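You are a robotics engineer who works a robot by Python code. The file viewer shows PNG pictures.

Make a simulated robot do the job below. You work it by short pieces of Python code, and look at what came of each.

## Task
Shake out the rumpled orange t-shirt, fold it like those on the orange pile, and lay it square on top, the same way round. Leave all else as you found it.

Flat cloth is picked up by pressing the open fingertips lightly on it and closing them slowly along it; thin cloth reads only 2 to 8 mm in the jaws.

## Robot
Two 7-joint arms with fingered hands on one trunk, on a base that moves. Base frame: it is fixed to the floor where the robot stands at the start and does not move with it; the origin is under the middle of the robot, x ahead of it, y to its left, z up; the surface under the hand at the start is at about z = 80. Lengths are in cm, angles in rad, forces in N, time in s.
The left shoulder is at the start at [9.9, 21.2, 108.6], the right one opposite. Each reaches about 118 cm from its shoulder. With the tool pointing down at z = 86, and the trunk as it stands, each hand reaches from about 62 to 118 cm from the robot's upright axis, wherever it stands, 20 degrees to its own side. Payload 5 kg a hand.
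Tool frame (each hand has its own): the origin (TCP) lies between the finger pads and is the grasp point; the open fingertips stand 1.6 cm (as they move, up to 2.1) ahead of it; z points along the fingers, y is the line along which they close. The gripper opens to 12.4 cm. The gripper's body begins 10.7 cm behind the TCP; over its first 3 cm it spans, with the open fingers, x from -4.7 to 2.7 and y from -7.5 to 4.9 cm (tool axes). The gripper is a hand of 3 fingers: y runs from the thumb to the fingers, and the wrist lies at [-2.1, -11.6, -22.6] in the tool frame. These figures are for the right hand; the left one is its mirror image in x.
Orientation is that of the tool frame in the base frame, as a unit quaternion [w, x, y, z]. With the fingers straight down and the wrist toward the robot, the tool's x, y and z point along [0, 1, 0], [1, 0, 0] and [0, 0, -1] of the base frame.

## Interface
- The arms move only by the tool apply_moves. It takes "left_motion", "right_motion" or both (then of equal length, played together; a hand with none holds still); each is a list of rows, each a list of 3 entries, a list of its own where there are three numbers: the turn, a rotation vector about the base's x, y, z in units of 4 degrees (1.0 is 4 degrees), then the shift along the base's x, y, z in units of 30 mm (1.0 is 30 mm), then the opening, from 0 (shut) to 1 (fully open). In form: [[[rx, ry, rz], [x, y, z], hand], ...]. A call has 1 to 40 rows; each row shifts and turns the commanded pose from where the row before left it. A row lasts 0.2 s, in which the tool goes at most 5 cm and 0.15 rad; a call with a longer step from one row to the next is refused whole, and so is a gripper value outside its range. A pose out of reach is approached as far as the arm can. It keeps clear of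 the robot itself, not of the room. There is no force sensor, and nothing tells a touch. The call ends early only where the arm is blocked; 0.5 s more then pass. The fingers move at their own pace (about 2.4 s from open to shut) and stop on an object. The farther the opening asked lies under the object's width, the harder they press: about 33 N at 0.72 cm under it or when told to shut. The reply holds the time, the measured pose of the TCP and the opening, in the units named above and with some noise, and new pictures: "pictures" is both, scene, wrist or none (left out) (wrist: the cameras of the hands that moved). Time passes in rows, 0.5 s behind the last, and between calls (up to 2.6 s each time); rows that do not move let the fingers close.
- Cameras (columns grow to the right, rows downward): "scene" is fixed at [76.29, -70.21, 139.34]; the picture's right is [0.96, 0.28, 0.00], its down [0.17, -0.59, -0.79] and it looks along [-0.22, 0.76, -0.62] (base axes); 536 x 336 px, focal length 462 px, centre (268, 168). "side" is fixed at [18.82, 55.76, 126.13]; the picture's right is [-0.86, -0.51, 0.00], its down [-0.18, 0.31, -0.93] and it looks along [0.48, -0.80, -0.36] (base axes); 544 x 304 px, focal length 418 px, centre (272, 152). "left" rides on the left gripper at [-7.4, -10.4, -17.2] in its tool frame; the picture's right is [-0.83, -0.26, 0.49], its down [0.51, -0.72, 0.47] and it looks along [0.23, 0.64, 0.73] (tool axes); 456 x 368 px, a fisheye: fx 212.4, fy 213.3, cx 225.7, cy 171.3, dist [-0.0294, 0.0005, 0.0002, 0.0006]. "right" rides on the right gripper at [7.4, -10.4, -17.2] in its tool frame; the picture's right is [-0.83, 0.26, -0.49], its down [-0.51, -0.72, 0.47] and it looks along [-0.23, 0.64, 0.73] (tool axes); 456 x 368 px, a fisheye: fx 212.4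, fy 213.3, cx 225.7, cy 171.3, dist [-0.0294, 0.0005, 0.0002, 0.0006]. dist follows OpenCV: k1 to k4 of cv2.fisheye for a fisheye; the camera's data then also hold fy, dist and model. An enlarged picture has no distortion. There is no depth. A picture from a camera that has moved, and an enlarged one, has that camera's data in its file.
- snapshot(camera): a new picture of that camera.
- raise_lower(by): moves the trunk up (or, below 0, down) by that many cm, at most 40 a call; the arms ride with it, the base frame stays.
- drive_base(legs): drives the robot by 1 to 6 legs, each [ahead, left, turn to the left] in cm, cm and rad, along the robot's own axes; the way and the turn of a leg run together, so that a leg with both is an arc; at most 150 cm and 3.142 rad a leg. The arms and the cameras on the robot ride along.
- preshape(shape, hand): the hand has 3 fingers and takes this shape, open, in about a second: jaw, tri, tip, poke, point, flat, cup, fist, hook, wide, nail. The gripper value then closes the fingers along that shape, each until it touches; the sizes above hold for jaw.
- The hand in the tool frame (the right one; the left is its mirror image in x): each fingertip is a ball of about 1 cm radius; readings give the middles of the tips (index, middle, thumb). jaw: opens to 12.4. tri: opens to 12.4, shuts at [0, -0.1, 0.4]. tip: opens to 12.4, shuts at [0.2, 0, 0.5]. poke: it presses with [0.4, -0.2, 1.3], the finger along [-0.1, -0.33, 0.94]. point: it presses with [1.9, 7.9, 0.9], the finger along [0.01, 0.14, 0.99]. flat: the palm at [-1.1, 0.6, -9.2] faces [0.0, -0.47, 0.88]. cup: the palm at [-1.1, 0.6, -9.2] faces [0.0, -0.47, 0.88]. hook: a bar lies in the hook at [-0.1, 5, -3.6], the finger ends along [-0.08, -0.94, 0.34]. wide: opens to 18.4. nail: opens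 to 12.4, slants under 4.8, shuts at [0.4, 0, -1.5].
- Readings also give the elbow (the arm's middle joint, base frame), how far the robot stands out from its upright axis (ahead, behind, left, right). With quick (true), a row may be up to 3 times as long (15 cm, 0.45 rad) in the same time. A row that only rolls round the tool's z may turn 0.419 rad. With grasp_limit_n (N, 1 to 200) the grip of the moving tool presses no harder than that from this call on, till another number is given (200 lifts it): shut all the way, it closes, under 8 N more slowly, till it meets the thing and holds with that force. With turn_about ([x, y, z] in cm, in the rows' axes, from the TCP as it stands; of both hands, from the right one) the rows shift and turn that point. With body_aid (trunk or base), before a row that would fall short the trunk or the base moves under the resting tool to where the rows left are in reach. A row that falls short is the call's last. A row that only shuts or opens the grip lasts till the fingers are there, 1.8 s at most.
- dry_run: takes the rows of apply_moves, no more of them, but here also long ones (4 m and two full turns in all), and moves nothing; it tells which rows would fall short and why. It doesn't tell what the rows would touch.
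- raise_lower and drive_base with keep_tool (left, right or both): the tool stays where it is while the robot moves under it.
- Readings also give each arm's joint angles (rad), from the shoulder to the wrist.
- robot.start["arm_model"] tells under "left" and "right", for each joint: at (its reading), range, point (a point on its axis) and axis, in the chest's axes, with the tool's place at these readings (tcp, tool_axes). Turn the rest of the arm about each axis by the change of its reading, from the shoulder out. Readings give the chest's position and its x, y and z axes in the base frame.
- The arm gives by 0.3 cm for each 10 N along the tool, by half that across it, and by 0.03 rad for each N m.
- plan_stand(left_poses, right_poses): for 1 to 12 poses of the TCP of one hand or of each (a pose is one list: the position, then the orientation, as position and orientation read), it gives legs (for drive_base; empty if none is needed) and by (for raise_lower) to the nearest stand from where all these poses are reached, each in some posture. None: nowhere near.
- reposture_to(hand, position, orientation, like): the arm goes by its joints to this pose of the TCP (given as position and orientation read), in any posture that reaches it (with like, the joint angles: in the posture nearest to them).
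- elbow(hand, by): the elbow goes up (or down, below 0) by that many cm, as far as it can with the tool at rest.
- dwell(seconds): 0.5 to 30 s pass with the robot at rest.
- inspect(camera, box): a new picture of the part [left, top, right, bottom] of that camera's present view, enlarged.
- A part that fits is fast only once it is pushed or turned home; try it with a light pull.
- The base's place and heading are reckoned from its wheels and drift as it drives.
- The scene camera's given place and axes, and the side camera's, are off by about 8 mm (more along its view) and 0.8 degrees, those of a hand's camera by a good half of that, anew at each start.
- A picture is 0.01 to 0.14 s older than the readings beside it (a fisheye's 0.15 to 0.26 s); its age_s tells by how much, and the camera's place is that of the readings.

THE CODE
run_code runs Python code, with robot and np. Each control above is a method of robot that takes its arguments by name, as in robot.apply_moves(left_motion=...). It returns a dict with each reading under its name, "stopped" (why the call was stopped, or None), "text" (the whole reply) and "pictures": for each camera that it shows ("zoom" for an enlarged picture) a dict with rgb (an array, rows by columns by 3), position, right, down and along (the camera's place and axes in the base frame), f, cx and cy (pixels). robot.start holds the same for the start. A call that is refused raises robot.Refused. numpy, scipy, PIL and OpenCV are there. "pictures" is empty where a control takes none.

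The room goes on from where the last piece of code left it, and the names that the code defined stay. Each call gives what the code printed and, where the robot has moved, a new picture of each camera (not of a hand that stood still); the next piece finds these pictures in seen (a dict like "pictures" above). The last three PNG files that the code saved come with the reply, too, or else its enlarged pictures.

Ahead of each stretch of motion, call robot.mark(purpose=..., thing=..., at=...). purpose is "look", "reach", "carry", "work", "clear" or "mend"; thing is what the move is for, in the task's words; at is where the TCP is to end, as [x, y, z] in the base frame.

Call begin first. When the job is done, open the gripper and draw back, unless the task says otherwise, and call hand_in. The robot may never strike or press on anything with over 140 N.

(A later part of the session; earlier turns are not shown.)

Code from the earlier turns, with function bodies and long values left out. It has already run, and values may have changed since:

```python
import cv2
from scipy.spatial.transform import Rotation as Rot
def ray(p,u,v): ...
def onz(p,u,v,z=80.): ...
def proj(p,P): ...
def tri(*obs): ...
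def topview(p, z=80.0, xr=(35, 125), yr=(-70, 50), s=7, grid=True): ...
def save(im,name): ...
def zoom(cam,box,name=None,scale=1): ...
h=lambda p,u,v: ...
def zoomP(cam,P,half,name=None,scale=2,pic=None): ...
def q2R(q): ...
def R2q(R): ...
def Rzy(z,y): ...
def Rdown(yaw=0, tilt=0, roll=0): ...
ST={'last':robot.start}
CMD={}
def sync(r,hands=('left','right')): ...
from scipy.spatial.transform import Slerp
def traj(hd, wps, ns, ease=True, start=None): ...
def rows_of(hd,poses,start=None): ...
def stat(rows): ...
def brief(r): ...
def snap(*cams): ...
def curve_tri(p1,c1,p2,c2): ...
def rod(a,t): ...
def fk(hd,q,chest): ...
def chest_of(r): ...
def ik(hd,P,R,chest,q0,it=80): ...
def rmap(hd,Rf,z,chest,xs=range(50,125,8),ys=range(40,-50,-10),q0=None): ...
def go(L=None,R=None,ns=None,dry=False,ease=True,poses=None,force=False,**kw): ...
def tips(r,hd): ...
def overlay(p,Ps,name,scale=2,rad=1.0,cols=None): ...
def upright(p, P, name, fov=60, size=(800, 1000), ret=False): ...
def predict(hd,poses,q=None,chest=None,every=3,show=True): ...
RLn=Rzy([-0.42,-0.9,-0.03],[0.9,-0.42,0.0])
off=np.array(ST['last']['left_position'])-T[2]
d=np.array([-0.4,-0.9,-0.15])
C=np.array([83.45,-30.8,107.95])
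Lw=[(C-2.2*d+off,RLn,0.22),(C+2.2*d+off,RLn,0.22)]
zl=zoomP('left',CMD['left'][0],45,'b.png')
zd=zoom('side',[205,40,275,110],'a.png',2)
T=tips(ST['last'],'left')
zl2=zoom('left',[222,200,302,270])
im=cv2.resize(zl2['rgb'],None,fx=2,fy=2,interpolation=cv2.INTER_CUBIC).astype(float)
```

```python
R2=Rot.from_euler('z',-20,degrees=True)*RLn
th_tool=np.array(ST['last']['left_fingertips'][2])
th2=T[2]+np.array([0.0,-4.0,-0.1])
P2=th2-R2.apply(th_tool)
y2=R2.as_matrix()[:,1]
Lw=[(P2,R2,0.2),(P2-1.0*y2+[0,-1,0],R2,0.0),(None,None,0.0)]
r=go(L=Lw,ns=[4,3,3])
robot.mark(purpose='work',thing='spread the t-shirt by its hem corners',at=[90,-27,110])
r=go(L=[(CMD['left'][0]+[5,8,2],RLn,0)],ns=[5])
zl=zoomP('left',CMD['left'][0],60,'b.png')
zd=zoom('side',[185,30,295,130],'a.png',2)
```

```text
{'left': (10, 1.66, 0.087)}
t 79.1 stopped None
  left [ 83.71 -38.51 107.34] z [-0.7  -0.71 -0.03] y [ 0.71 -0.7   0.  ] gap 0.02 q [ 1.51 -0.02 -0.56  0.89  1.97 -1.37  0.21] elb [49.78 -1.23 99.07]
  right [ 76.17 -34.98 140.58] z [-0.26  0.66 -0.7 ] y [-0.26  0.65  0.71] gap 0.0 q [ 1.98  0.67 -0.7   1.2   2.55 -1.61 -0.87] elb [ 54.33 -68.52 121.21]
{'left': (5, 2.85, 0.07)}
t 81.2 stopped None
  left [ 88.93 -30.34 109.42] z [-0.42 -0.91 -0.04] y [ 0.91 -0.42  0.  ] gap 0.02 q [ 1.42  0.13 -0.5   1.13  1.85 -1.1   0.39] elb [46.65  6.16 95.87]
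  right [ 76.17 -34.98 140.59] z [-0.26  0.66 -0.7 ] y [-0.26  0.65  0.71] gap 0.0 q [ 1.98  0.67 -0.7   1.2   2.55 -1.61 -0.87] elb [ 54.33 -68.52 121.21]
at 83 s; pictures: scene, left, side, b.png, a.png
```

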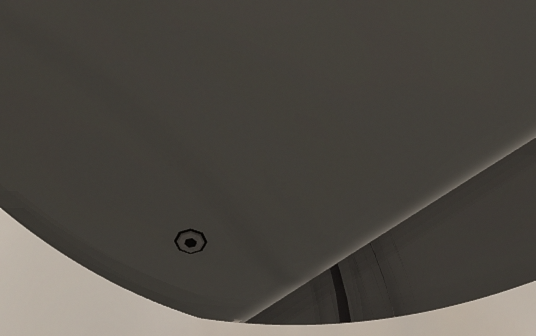

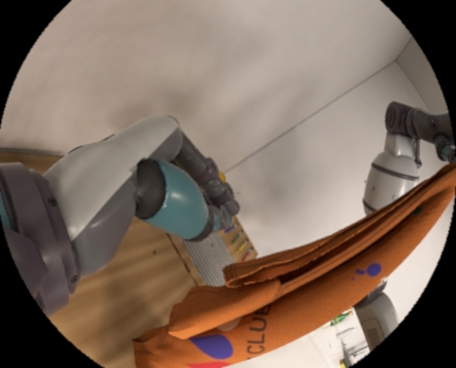

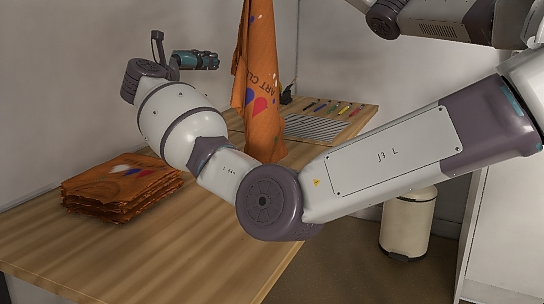

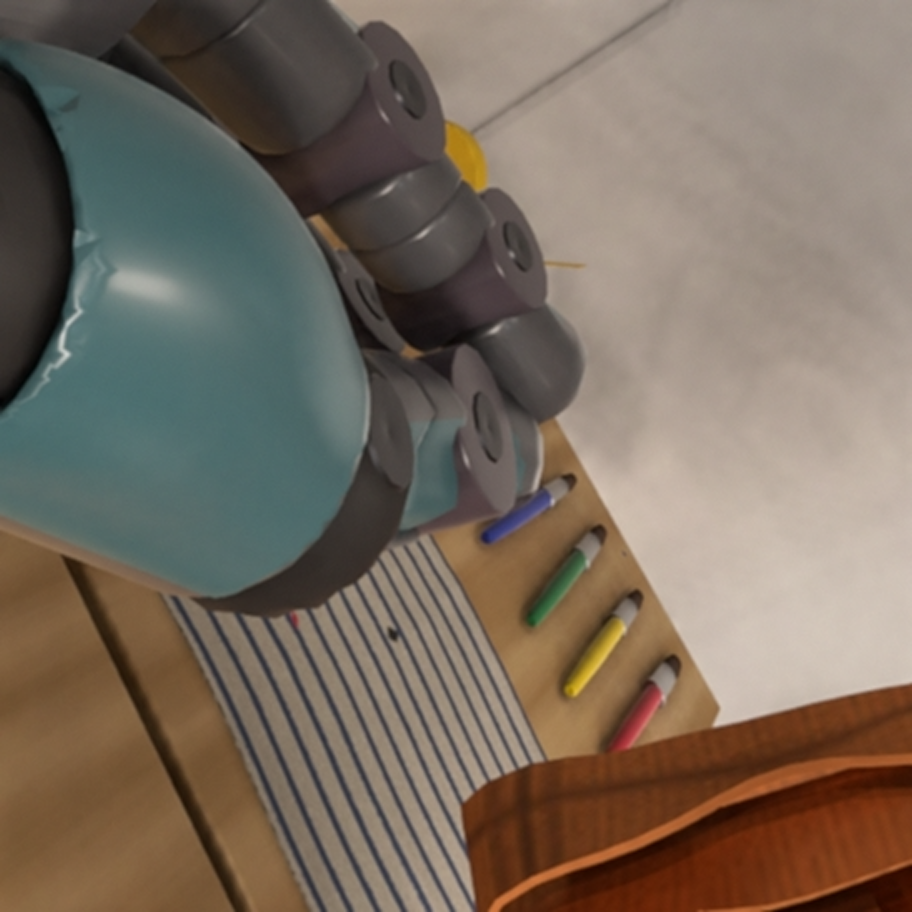

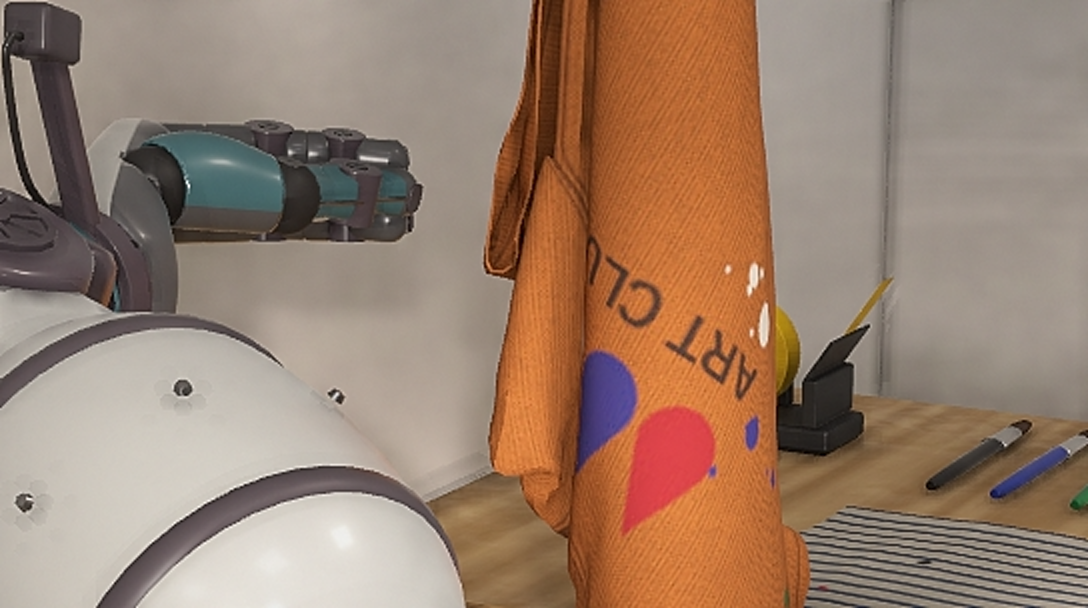

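```python
zl=zoom('left',[205,235,305,325],'b.png',2)
zd=zoom('side',[210,40,275,105],'a.png',2)
zr=zoomP('right',[83,-30,108],45,'c.png')
```

```text
at 89 s; pictures: b.png, a.png, c.png
```

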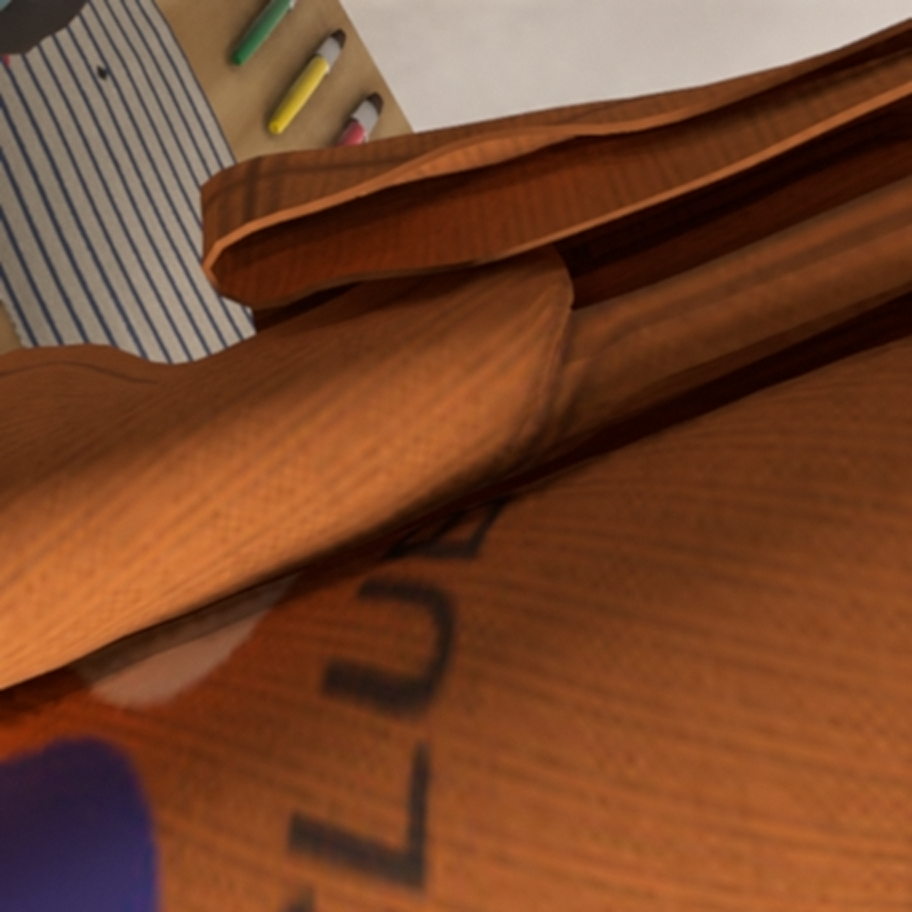

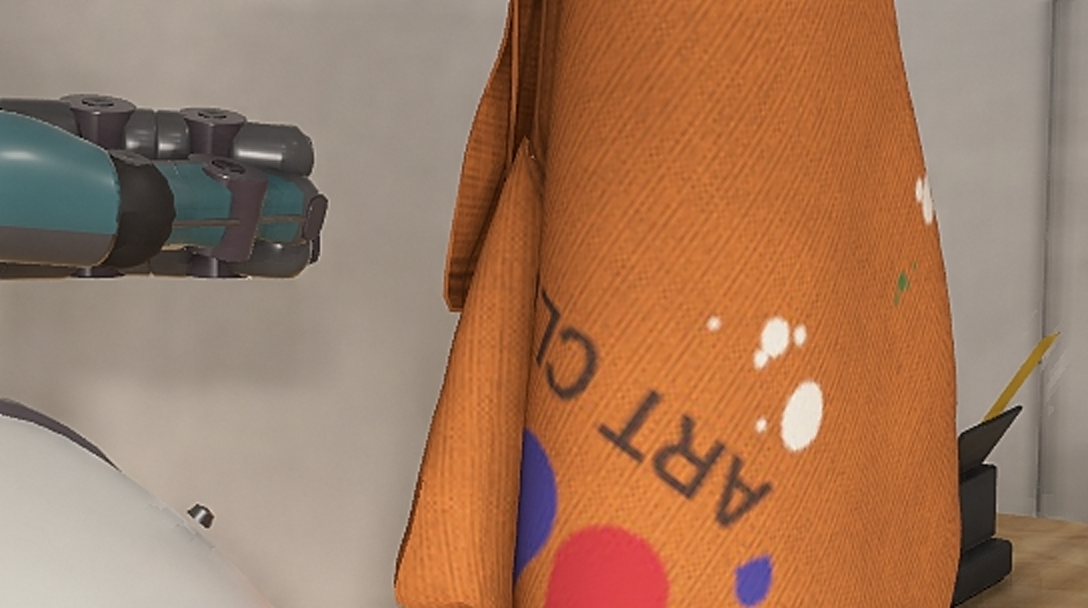

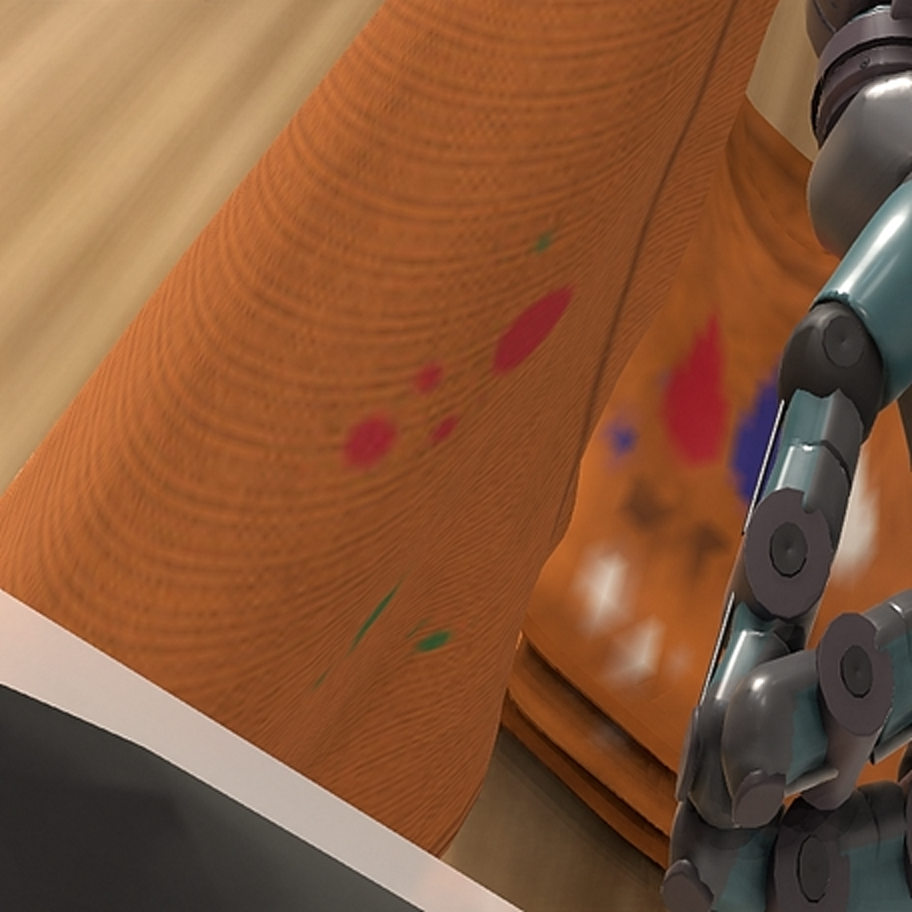

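```python
pts={
'N':[h(zl,207,265),h(zd,450,305)],
'armpit':[h(zl,570,290),h(zd,526,138)],
'B':[h(zl,497,505),h(zd,541,292)],
}
for k,v in pts.items(): print(k,*tri(*v))
curve_tri(zl,[(215,245),(300,212),(400,175),(520,137),(640,128)],zd,[(510,20),(490,75),(465,150),(450,230),(445,300)])
curve_tri(zl,[(255,303),(350,285),(480,262),(620,215)],zd,[(516,50),(515,140),(492,215),(470,280),(460,310)])
zdB=zoom('side',[210,40,275,105])
print(np.abs(zdB['rgb'].astype(float)-zd['rgb']).mean(), zd['age_s'], zdB['age_s'])
print(zl['position'])
overlay(zr,[(82,-29.5,106.5),(83,-29.5,106.5),(83,-32,106)],'c.png',rad=0.3)
```

```text
N [ 83.39 -31.82 106.54] [0.1, 0.1]
armpit [ 80.94 -32.26 111.25] [0.04, 0.04]
B [ 79.33 -30.97 108.32] [0.87, 0.87]
(215, 245) [ 83.59 -31.92 106.69] [0.04, 0.04]
(300, 212) [ 83.47 -32.03 108.11] [0.0, 0.0]
(400, 175) [ 83.28 -32.28 109.73] [0.0, 0.0]
(520, 137) [ 82.96 -32.71 111.53] [0.0, 0.0]
(640, 128) [ 82.33 -32.88 113.15] [0.0, 0.0]
(255, 303) [ 82.68 -31.63 106.98] [0.0, 0.0]
(350, 285) [ 82.28 -31.95 108.34] [0.0, 0.0]
(480, 262) [ 81.75 -32.32 110.18] [0.0, 0.0]
(620, 215) [ 81.47 -32.59 112.31] [0.0, 0.0]
13.15110616615067 0.079 0.087
[ 86.52 -10.81 117.31]
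at 91 s; pictures: c.png
```

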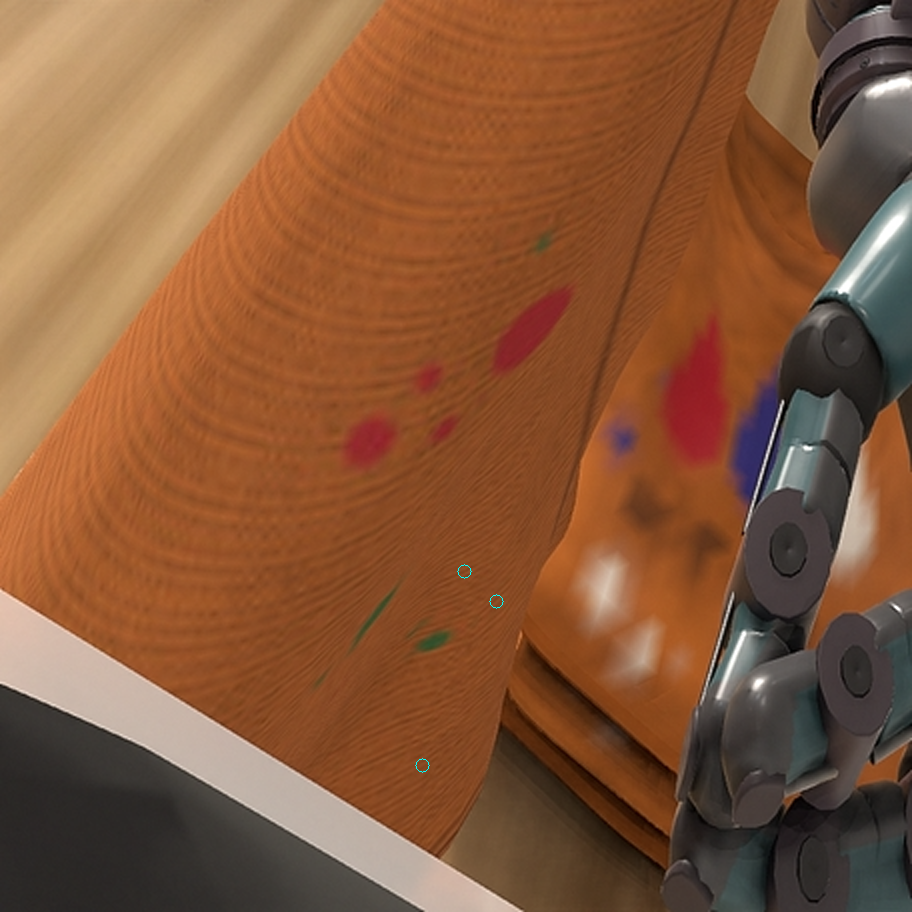

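```python
r=robot.dwell(seconds=6)
zl=zoom('left',[205,235,305,325],'b.png',2)
zd=zoom('side',[210,40,275,105],'a.png',2)
zr=zoomP('right',[83,-30,108],35,'c.png')
```

```text
at 102 s; pictures: scene, side, b.png, a.png, c.png
```

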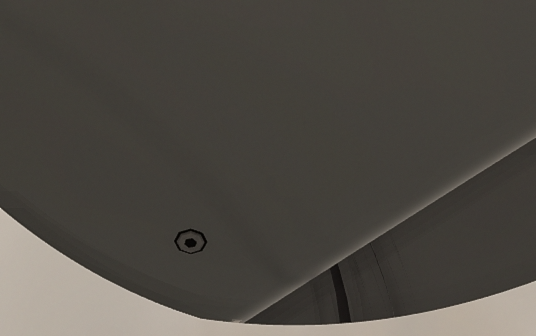

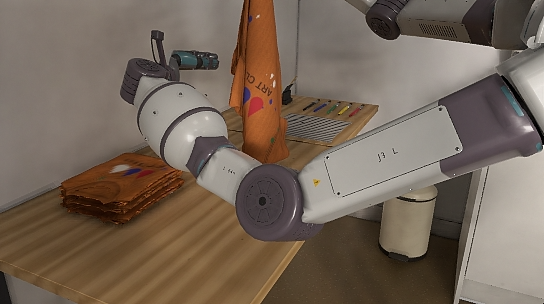

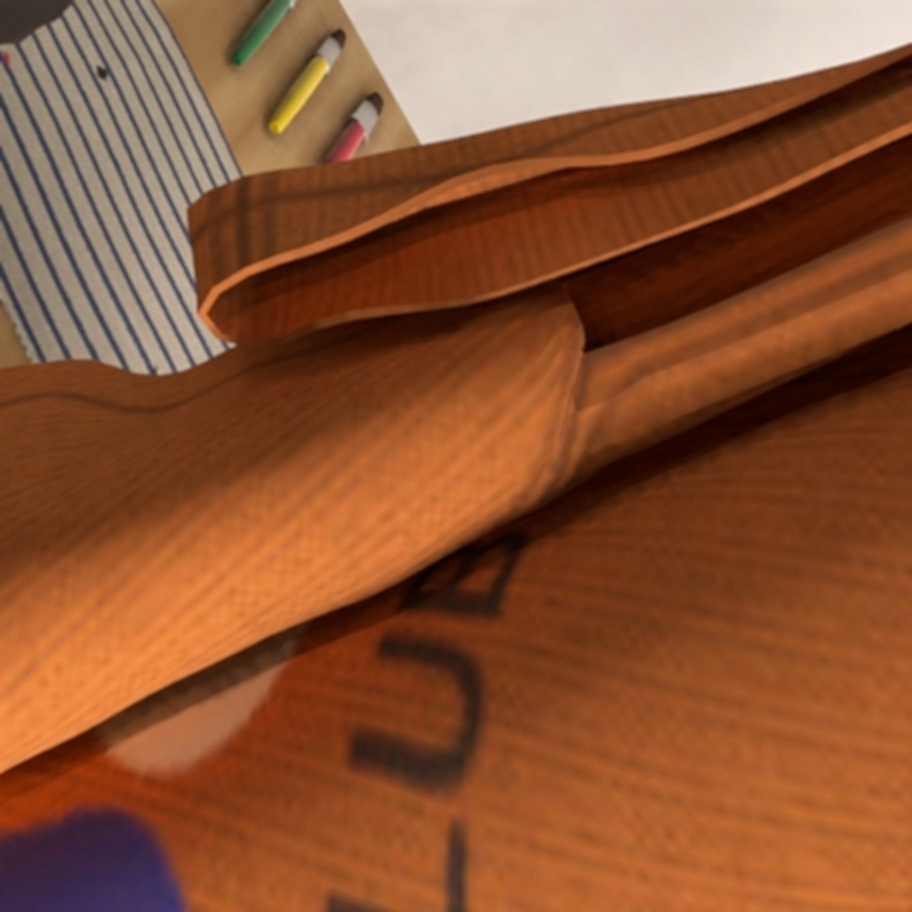

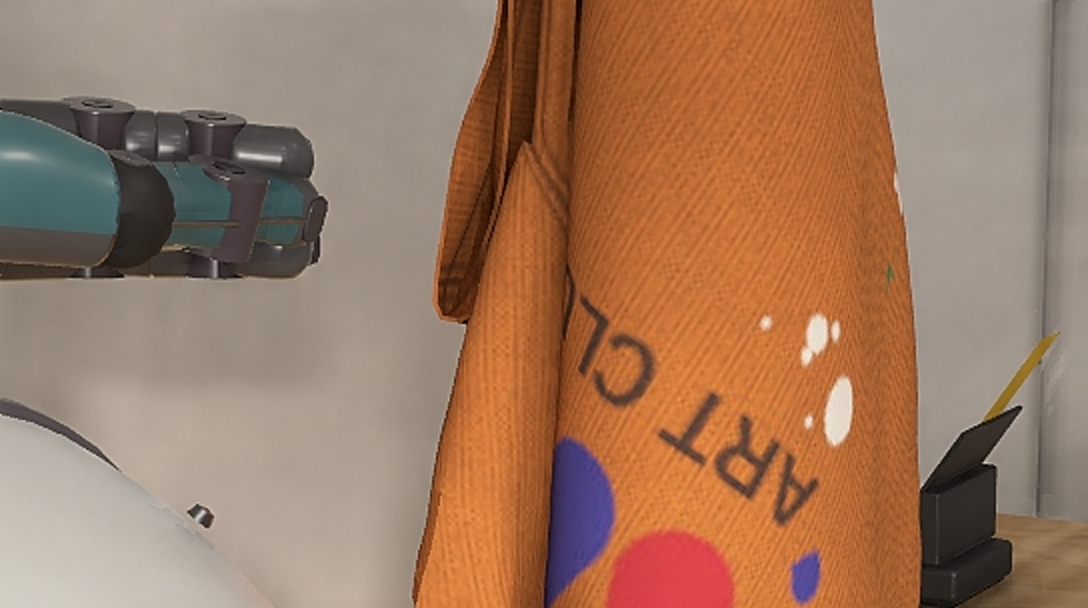

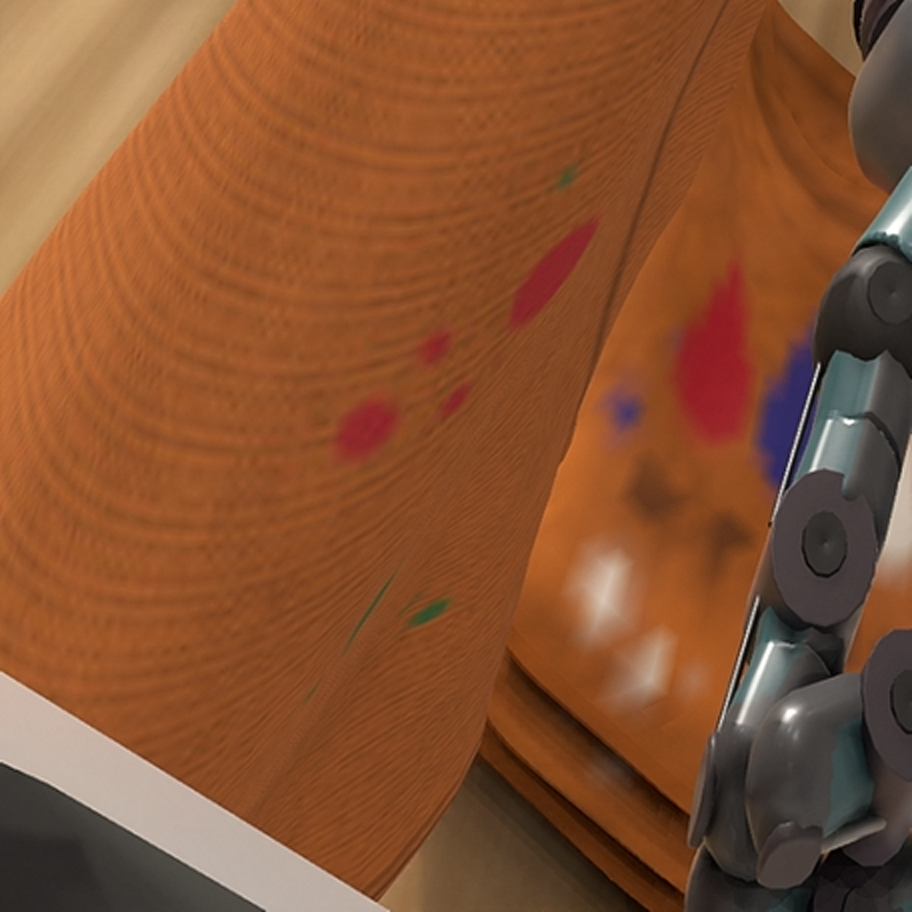

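```python
pts={
'N':[h(zl,203,315),h(zd,440,315)],
'armpit':[h(zl,582,335),h(zd,527,143)],
}
for k,v in pts.items(): print(k,*tri(*v))
print('outer edge');curve_tri(zl,[(215,290),(300,255),(400,210),(520,168),(640,158)],zd,[(500,20),(480,80),(455,150),(441,230),(436,305)])
print('inner edge');curve_tri(zl,[(235,342),(350,318),(480,300),(620,250)],zd,[(508,50),(503,170),(482,250),(467,300),(460,322)])
print('seam');curve_tri(zl,[(198,280),(192,240),(190,210)],zr,[(575,420),(545,520),(510,620),(483,730),(440,820),(380,895)])
print('sleeve bulge');curve_tri(zd,[(490,230),(470,320),(450,420)],zl,[(580,340),(450,400),(300,470),(150,550),(0,640)])
```

```text
N [ 82.98 -30.86 106.53] [0.0, 0.0]
armpit [ 80.52 -31.71 111.23] [0.02, 0.02]
outer edge
(215, 290) [ 83.19 -30.98 106.81] [0.0, 0.0]
(300, 255) [ 83.09 -31.1  108.22] [0.0, 0.0]
(400, 210) [ 83.   -31.42 109.79] [0.0, 0.0]
(520, 168) [ 82.73 -31.89 111.53] [0.0, 0.0]
(640, 158) [ 82.14 -32.1  113.08] [0.0, 0.0]
inner edge
(235, 342) [ 82.41 -31.17 106.65] [0.0, 0.0]
(350, 318) [ 81.98 -31.53 108.29] [0.0, 0.0]
(480, 300) [ 81.44 -31.7  110.14] [0.01, 0.01]
(620, 250) [ 81.26 -31.82 112.24] [0.0, 0.0]
seam
(198, 280) [ 83.61 -29.64 107.34] [0.0, 0.0]
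(192, 240) [ 83.96 -30.75 106.94] [0.0, 0.0]
(190, 210) [ 84.11 -31.68 106.62] [0.13, 0.13]
sleeve bulge
(490, 230) [ 80.83 -30.34 109.1 ] [0.0, 0.0]
(470, 320) [ 80.99 -29.51 106.8 ] [0.0, 0.0]
(450, 420) [ 81.03 -28.52 104.26] [0.0, 0.0]
at 102 s; pictures: none, as the robot has not moved
```

```python
zl=zoom('left',[140,265,250,368],'b.png',2)
zd=zoom('side',[215,75,275,135],'a.png',2)
save(cv2.resize(snap('left')['left']['rgb'],None,fx=2,fy=2,interpolation=cv2.INTER_CUBIC),'c.png')
```

```text
at 106 s; pictures: b.png, a.png, c.png
```

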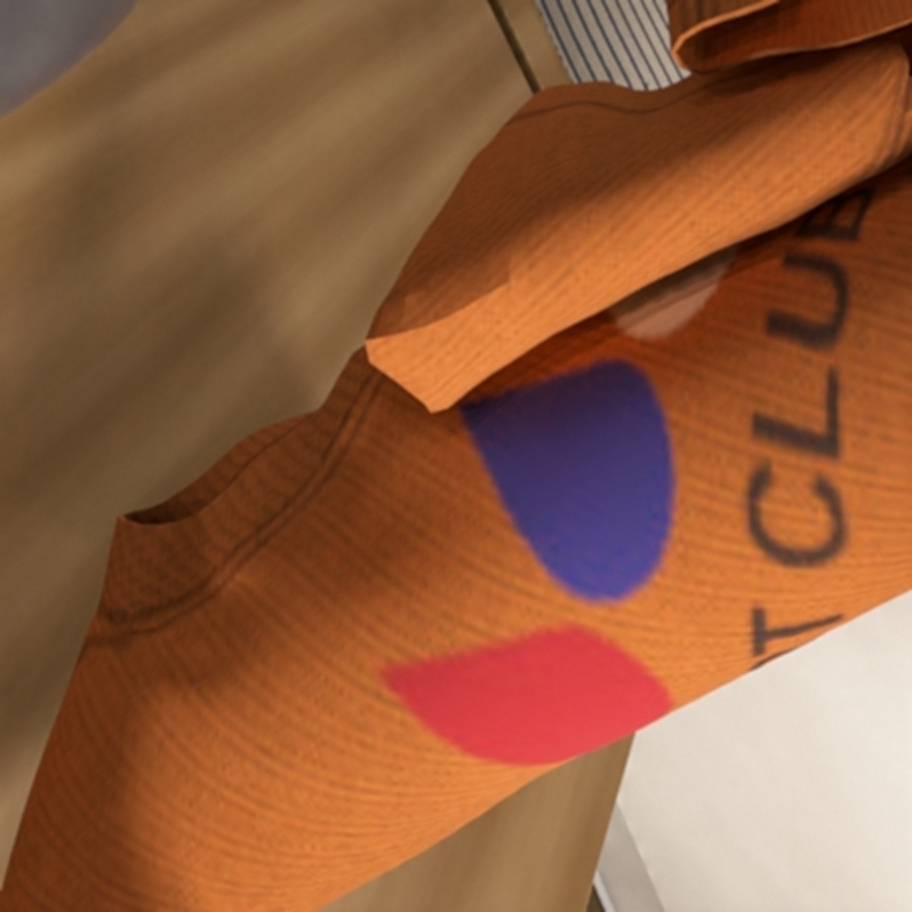

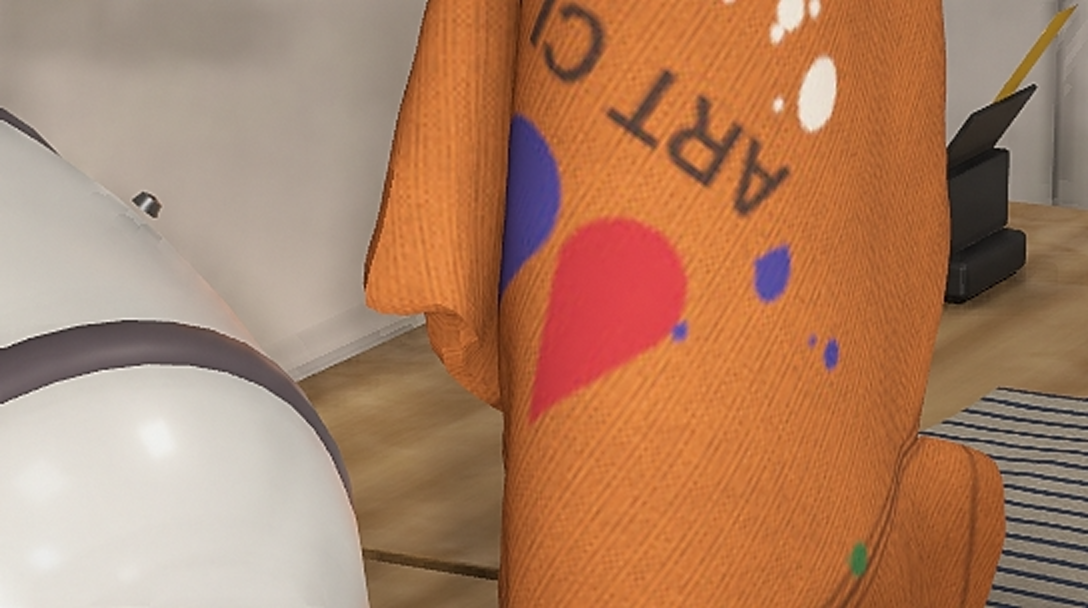

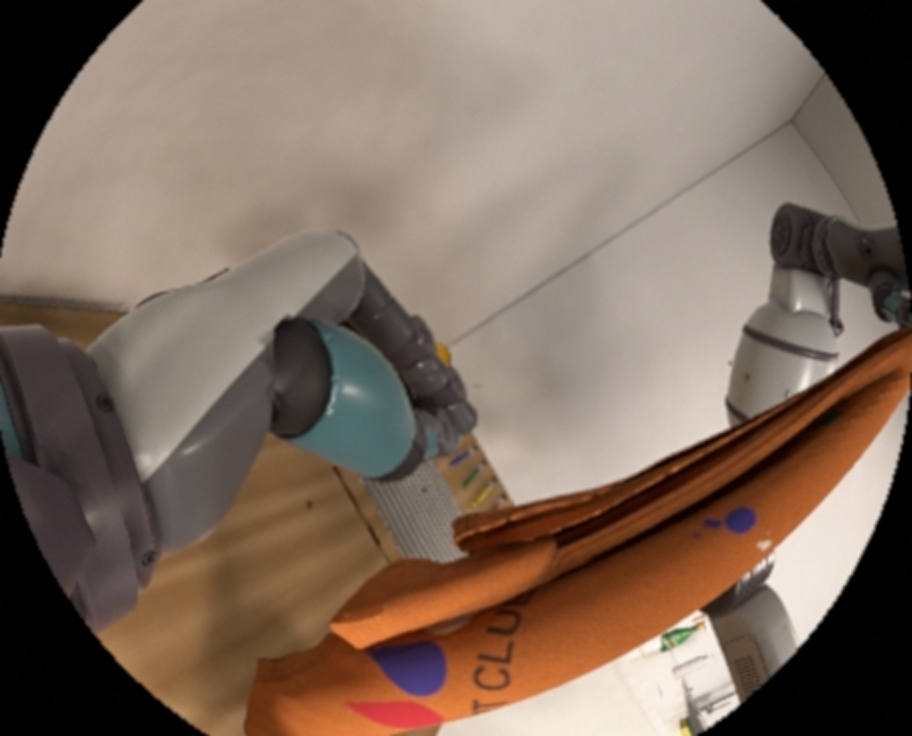

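```python
pts={
'ridge outer':[h(zl,367,343),h(zd,372,308)],
'ridge inner':[h(zl,435,410),h(zd,440,305)],
'blue tip':[h(zl,460,405),h(zd,500,300)],
'red tip':[h(zl,383,668),h(zd,530,422)],
'B':[h(zl,818,220),h(zd,533,40)],
}
for k,v in pts.items(): print(k,*tri(*v))
curve_tri(zl,[(420,260),(470,170),(520,110),(545,88)],zd,[(372,308),(365,280),(380,220),(400,130)])
print(zl['position'])
```

```text
ridge outer [ 81.26 -26.69  99.36] [0.03, 0.03]
ridge inner [ 79.48 -27.29  99.65] [0.17, 0.17]
blue tip [ 78.79 -28.56  99.37] [0.11, 0.11]
red tip [ 76.18 -26.35  97.36] [0.17, 0.17]
B [ 78.68 -30.96 106.67] [1.13, 1.13]
(420, 260) [ 81.99 -27.69 100.41] [0.0, 0.0]
(470, 170) [ 82.86 -29.34 101.06] [0.0, 0.0]
(520, 110) [ 83.37 -30.57 102.05] [0.0, 0.0]
(545, 88) [ 83.5  -31.04 102.63] [0.0, 0.0]
[ 86.52 -10.81 117.31]
at 106 s; pictures: none, as the robot has not moved
```

```python
RS=Rzy([-0.68,-0.73,0.0],[0.70,-0.65,0.28]); xS,yS,zS=RS.as_matrix().T
THs=np.array([78.2,-27.1,100.6]); PS=THs+4.1*yS-0.4*zS
print(PS)
Lw=[([91,-26,106],Slerp([0,1],Rot.concatenate([CMD['left'][1],RS]))(0.6),0.4),(PS-5.5*zS,RS,0.5)]
predict('left',traj('left',Lw+[(PS,RS,0.5)],[4,4,4]),every=4)
if go(L=Lw+[(PS,RS,0.5)],ns=[4,4,4],dry=True):
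    robot.mark(purpose='mend',thing='shoulder of the hanging t-shirt, after a missed pinch',at=list(PS))
    r=go(L=Lw,ns=[4,4])
    T=tips(r,'left'); T2=T+(PS-np.array(r['left_position']))
    zlp=zl; zdp=zd
    zl=zoomP('left',[80,-28,101],60); overlay(zl,list(T)+list(T2),'b.png')
    zd=zoom('side',[200,65,275,135]); overlay(zd,list(T)+list(T2),'a.png')
```

```text
[ 81.35 -29.49 101.75]
left 3 [ 91. -26. 106.] q [ 1.58  0.03 -0.41  0.61  2.03 -1.45 -0.08] e 0.0 elb [ 50.99   1.81 102.13] wr [ 95.19  -1.23 101.98]
left 7 [ 85.1  -25.46 101.75] q [ 1.47  0.03 -0.39  0.69  2.08 -1.58 -0.18] e 0.001 elb [48.64  1.93 97.66] wr [92.77 -1.78 96.45]
left 11 [ 81.35 -29.49 101.75] q [ 1.35  0.04 -0.41  0.93  2.06 -1.47 -0.09] e 0.0 elb [45.51  1.66 92.96] wr [89.03 -5.82 96.46]
{'left': (12, 2.28, 0.064)}
every row is in reach
{'left': (8, 2.47, 0.064)}
t 110.8 stopped None
  left [ 84.98 -25.43 101.8 ] z [-0.67 -0.74 -0.  ] y [ 0.71 -0.65  0.29] gap 3.83 q [ 1.46  0.04 -0.4   0.72  2.09 -1.56 -0.18] elb [48.24  2.5  97.44]
  right [ 76.16 -34.99 140.59] z [-0.26  0.66 -0.7 ] y [-0.26  0.65  0.71] gap 0.0 q [ 1.98  0.67 -0.7   1.2   2.55 -1.61 -0.87] elb [ 54.33 -68.52 121.21]
at 111 s; pictures: scene, left, side, b.png, a.png
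```

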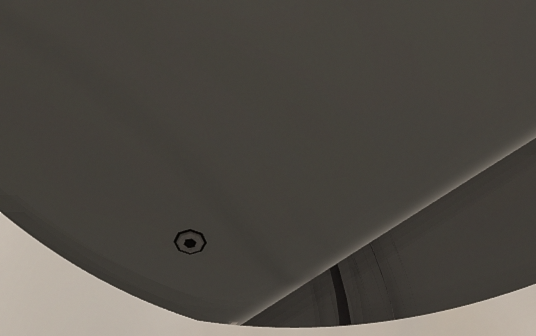

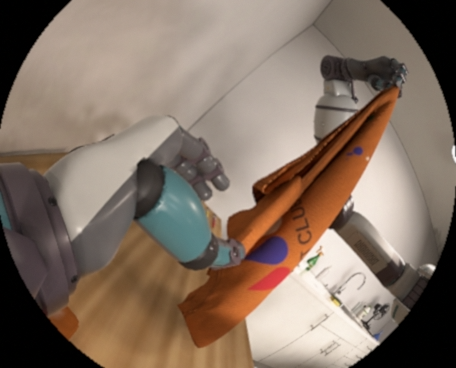

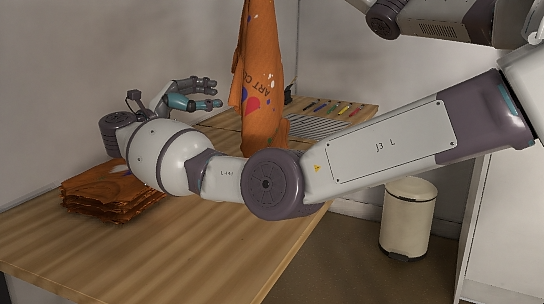

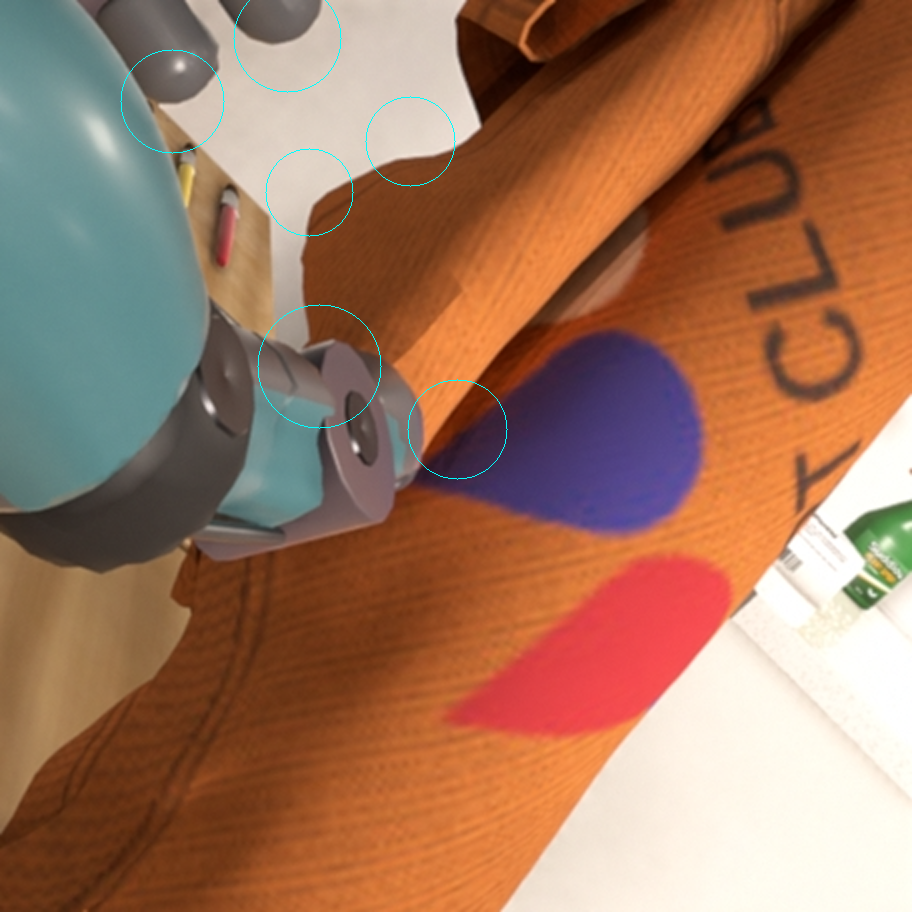

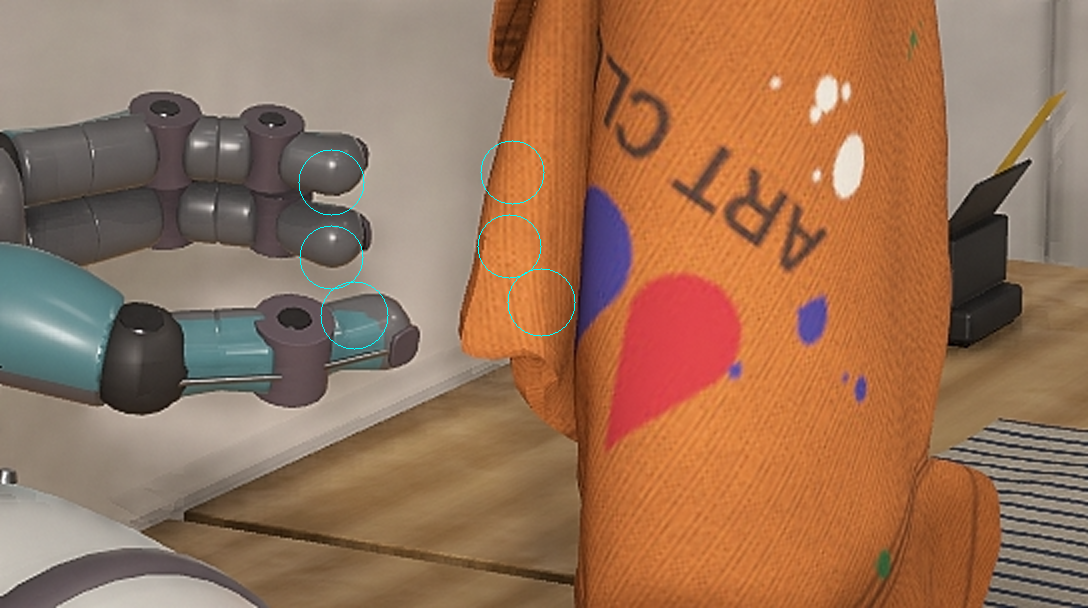

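```python
print(tri(h(zl,445,718),h(zlp,383,668),h(zd,607,452)), tri(h(zl,462,288),h(zlp,508,287)), tri(h(zl,312,207),h(zlp,540,90)))
Lw=[(PS,RS,0.5),(PS-2.6*yS+0.6*zS,RS,0.0),(None,None,0.0)]
r=go(L=Lw,ns=[4,7,3])
zl=zoomP('left',CMD['left'][0],60,'b.png')
zd=zoom('side',[200,55,285,135],'a.png',2)
```

```text
(array([ 76.01, -26.51,  97.28]), [0.12, 0.07, 0.17]) (array([ 81.03, -27.24, 102.75]), [0.02, 0.02]) (array([ 83.04, -33.5 , 100.65]), [0.1, 0.1])
{'left': (14, 1.87, 0.0)}
t 114.6 stopped None
  left [ 79.12 -28.19 101.02] z [-0.68 -0.74 -0.  ] y [ 0.7  -0.65  0.28] gap 0.0 q [ 1.29  0.07 -0.4   1.04  2.06 -1.46 -0.06] elb [43.25  3.03 90.71]
  right [ 76.17 -34.97 140.59] z [-0.26  0.66 -0.7 ] y [-0.26  0.65  0.71] gap 0.0 q [ 1.98  0.67 -0.7   1.2   2.55 -1.61 -0.87] elb [ 54.33 -68.52 121.21]
at 117 s; pictures: scene, left, side, b.png, a.png
```

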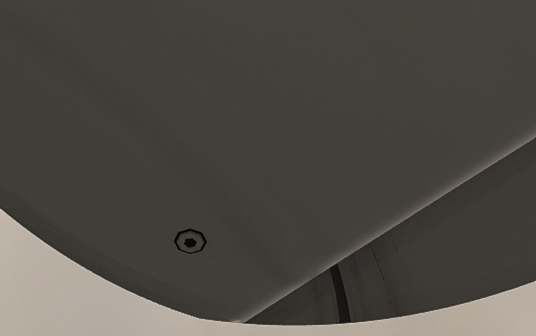

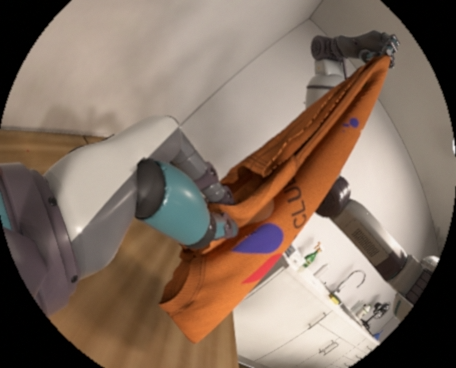

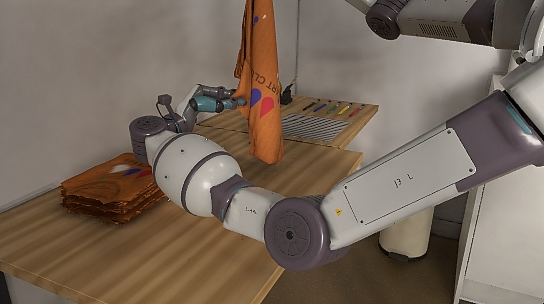

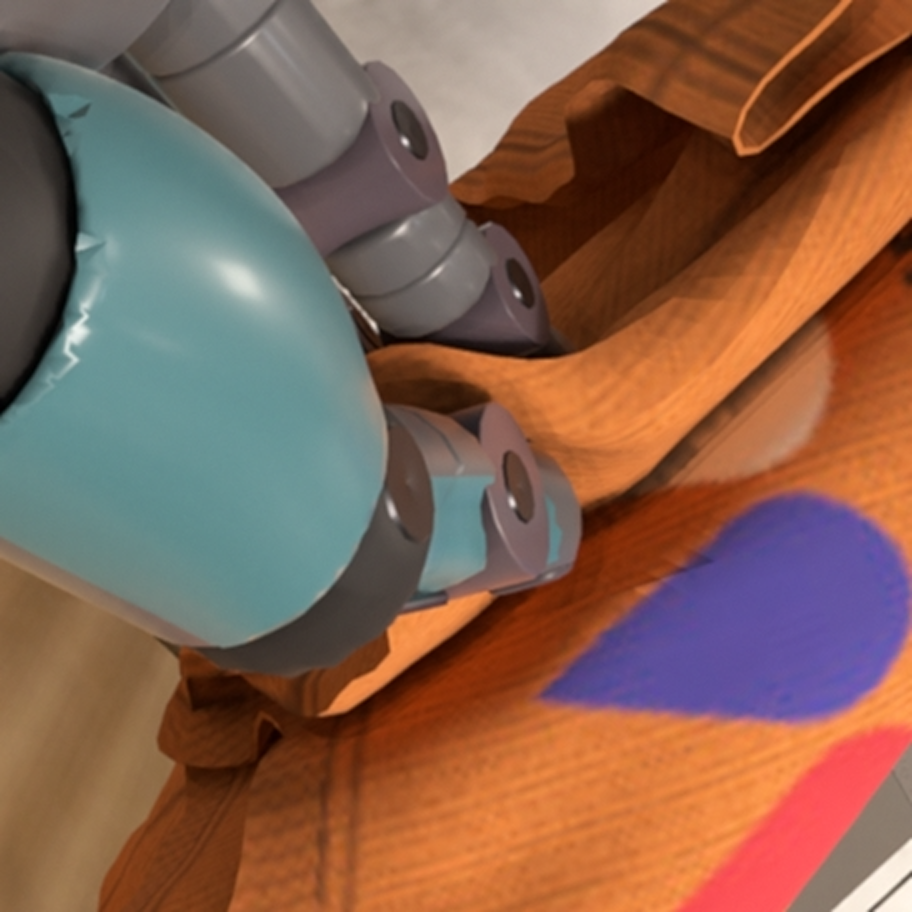

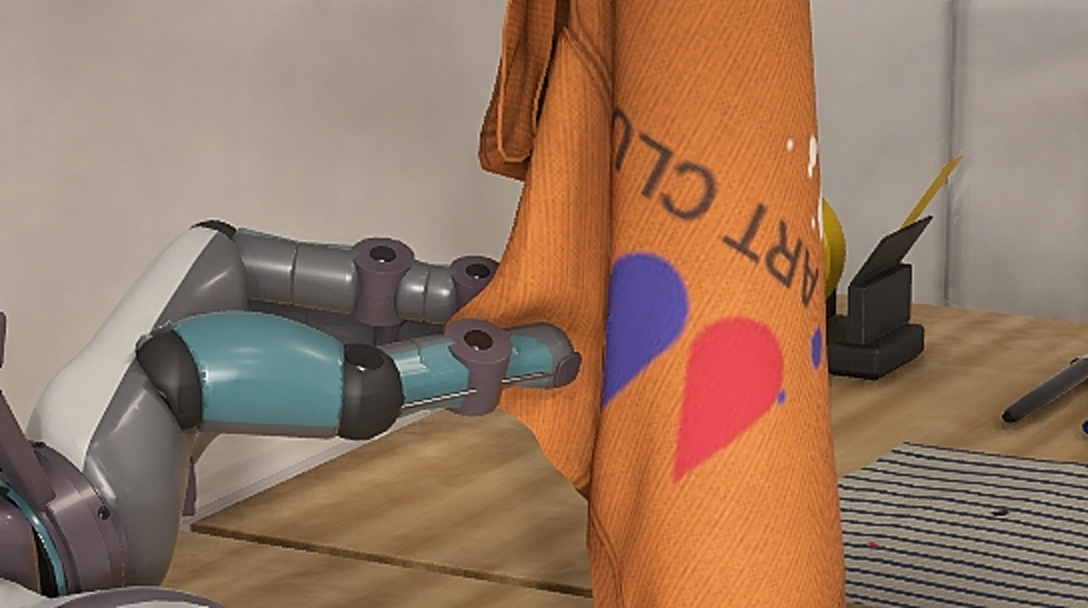

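```python
TA=np.radians(5.9); Uv=np.array([np.cos(TA),np.sin(TA),0]); Vv=np.array([-np.sin(TA),np.cos(TA),0])
def tb(u,v,z): return u*Uv+v*Vv+np.array([0,0,z])
def uv(P): P=np.asarray(P,float); return np.stack([P@Uv,P@Vv,P[...,2]],-1)
def Rt(yaw=0,tilt=0,roll=0): return Rdown(yaw+5.9,tilt,roll)
def dirv(a): a=np.radians(a+5.9); return np.array([np.cos(a),np.sin(a),0])
def Rright(line,dn):  # fingers toward the other hand, dipped by dn
    return Rzy(dirv(line)*np.cos(np.radians(dn))+np.array([0,0,-np.sin(np.radians(dn))]),dirv(line+90))
def hold(cu,cv,z,line,span=39.0):
    c=tb(cu,cv,z); d=dirv(line); return c+d*span/2,c-d*span/2
PL,PR=hold(76,-48,132,35)
Lw=[(PL,Rt(-55,30),0)]; Rw=[(PR,Rright(35,45),0)]
pl=traj('left',Lw,[16]); pr=traj('right',Rw,[16])
print([round(float(np.linalg.norm(a[0]-b[0])),1) for a,b in zip(pl,pr)])
oL=predict('left',pl,every=4); oR=predict('right',pr,every=4)
go(L=Lw,R=Rw,ns=[16],dry=True)
# later poses
sl=pl[-1]; sr=pr[-1]
pl2=traj('left',[(tb(96,-66,125),Rt(-50,40),0),(tb(96,-29,84),Rt(-70,10),0)],[8,16],start=sl)
pr2=traj('right',[(tb(57,-66,125),Rright(0,60),0),(tb(57,-29,84),Rright(0,65),0)],[8,16],start=sr)
predict('left',pl2,q=oL[-1][0],every=4); predict('right',pr2,q=oR[-1][0],every=4);
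```

```text
[40.3, 39.2, 37.7, 35.8, 33.9, 32.2, 31.0, 30.4, 30.6, 31.5, 32.9, 34.5, 36.2, 37.7, 38.6, 39.0]
left 3 [ 81.64 -28.06 105.86] q [ 1.38  0.14 -0.45  1.19  1.87 -1.35 -0.1 ] e 0.0 elb [45.52  6.67 94.25] wr [ 86.55  -3.17 107.74]
left 7 [ 87.19 -27.7  116.51] q [ 1.6   0.17 -0.51  1.21  1.68 -1.27 -0.1 ] e 0.0 elb [ 50.3    8.44 103.38] wr [ 87.35  -3.55 124.5 ]
left 11 [ 92.75 -27.33 127.16] q [ 1.84  0.17 -0.59  1.15  1.48 -1.22 -0.15] e 0.0 elb [ 53.49   8.27 113.78] wr [ 86.85  -5.77 139.31]
left 15 [ 95.27 -27.17 132.  ] q [ 1.93  0.19 -0.69  1.23  1.24 -1.13 -0.16] e 0.0 elb [ 53.84   9.16 118.14] wr [ 82.93  -9.67 145.74]
right 3 [ 74.41 -37.77 139.59] q [ 1.99  0.74 -0.69  1.29  2.46 -1.66 -1.02] e 0.001 elb [ 52.28 -71.14 121.67] wr [ 82.91 -58.74 151.18]
right 7 [ 70.9  -43.85 136.5 ] q [ 1.91  0.89 -0.62  1.48  2.41 -1.68 -1.19] e 0.0 elb [ 47.44 -77.3  119.9 ] wr [ 76.   -64.06 151.08]
right 11 [ 67.39 -49.94 133.41] q [ 1.8   1.07 -0.53  1.66  2.37 -1.67 -1.4 ] e 0.0 elb [ 40.74 -83.24 118.41] wr [ 68.46 -69.19 149.99]
right 15 [ 65.79 -52.7  132.  ] q [ 1.7   1.2  -0.45  1.8   2.31 -1.6  -1.61] e 0.002 elb [ 35.36 -86.71 118.22] wr [ 62.47 -70.87 149.49]
{'left': (16, 3.26, 0.097), 'right': (16, 2.08, 0.065)}
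every row is in reach
left 3 [ 98.77 -41.47 129.74] q [ 1.94 -0.01 -0.77  1.09  1.07 -0.92 -0.07] e 0.0 elb [ 55.3   -0.63 118.06] wr [ 84.9  -23.74 141.57]
left 7 [102.28 -55.78 125.  ] q [ 1.95 -0.26 -0.82  0.78  0.94 -0.65 -0.06] e 0.002 elb [ 54.41 -12.57 118.79] wr [ 86.95 -37.98 134.85]
left 11 [101.68 -50.03 115.81] q [ 1.85 -0.16 -0.83  0.86  1.08 -0.76 -0.25] e 0.0 elb [ 54.58  -8.09 114.16] wr [ 88.78 -32.25 128.63]
left 15 [100.37 -37.38 102.03] q [ 1.69  0.03 -0.83  0.99  1.23 -0.87 -0.48] e 0.0 elb [ 52.73   0.88 106.3 ] wr [ 90.06 -20.12 117.62]
left 19 [ 99.07 -24.73  89.48] q [ 1.59  0.15 -0.81  0.94  1.38 -0.99 -0.76] e 0.0 elb [ 50.2    6.63 102.17] wr [ 91.49  -8.51 107.55]
left 23 [ 98.47 -18.98  84.  ] q [ 1.62  0.15 -0.83  0.77  1.43 -1.11 -0.95] e 0.002 elb [ 50.71   6.57 103.29] wr [ 93.66  -4.25 104.22]
right 3 [ 64.9  -56.25 129.74] q [ 1.67  1.34 -0.47  1.88  2.22 -1.49 -1.38] e 0.001 elb [ 29.67 -89.52 120.06] wr [ 58.58 -71.99 148.7 ]
right 7 [ 63.48 -59.79 125.  ] q [ 1.59  1.51 -0.52  1.99  2.13 -1.36 -1.16] e 0.0 elb [ 22.78 -91.68 122.59] wr [ 55.3  -72.28 145.59]
right 11 [ 62.3  -54.04 115.81] q [ 1.47  1.56 -0.61  2.16  2.06 -1.13 -1.13] e 0.0 elb [ 21.04 -92.04 122.94] wr [ 54.56 -66.48 136.6 ]
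right 15 [ 61.05 -41.39 102.03] q [ 1.36  1.35 -0.77  2.34  1.61 -0.97 -0.81] e 0.0 elb [ 28.64 -89.47 115.42] wr [ 53.77 -53.78 123.01]
right 19 [ 60.08 -28.74  89.48] q [ 1.27  1.02 -0.96  2.33  1.11 -0.99 -0.54] e 0.0 elb [ 36.93 -81.69 103.72] wr [ 53.26 -41.08 110.64]
right 23 [ 59.68 -22.99  84.  ] q [ 1.23  0.87 -1.04  2.27  0.95 -1.01 -0.48] e 0.0 elb [ 39.27 -76.74  98.5 ] wr [ 53.32 -35.28 105.34]
at 119 s; pictures: scene, side
```

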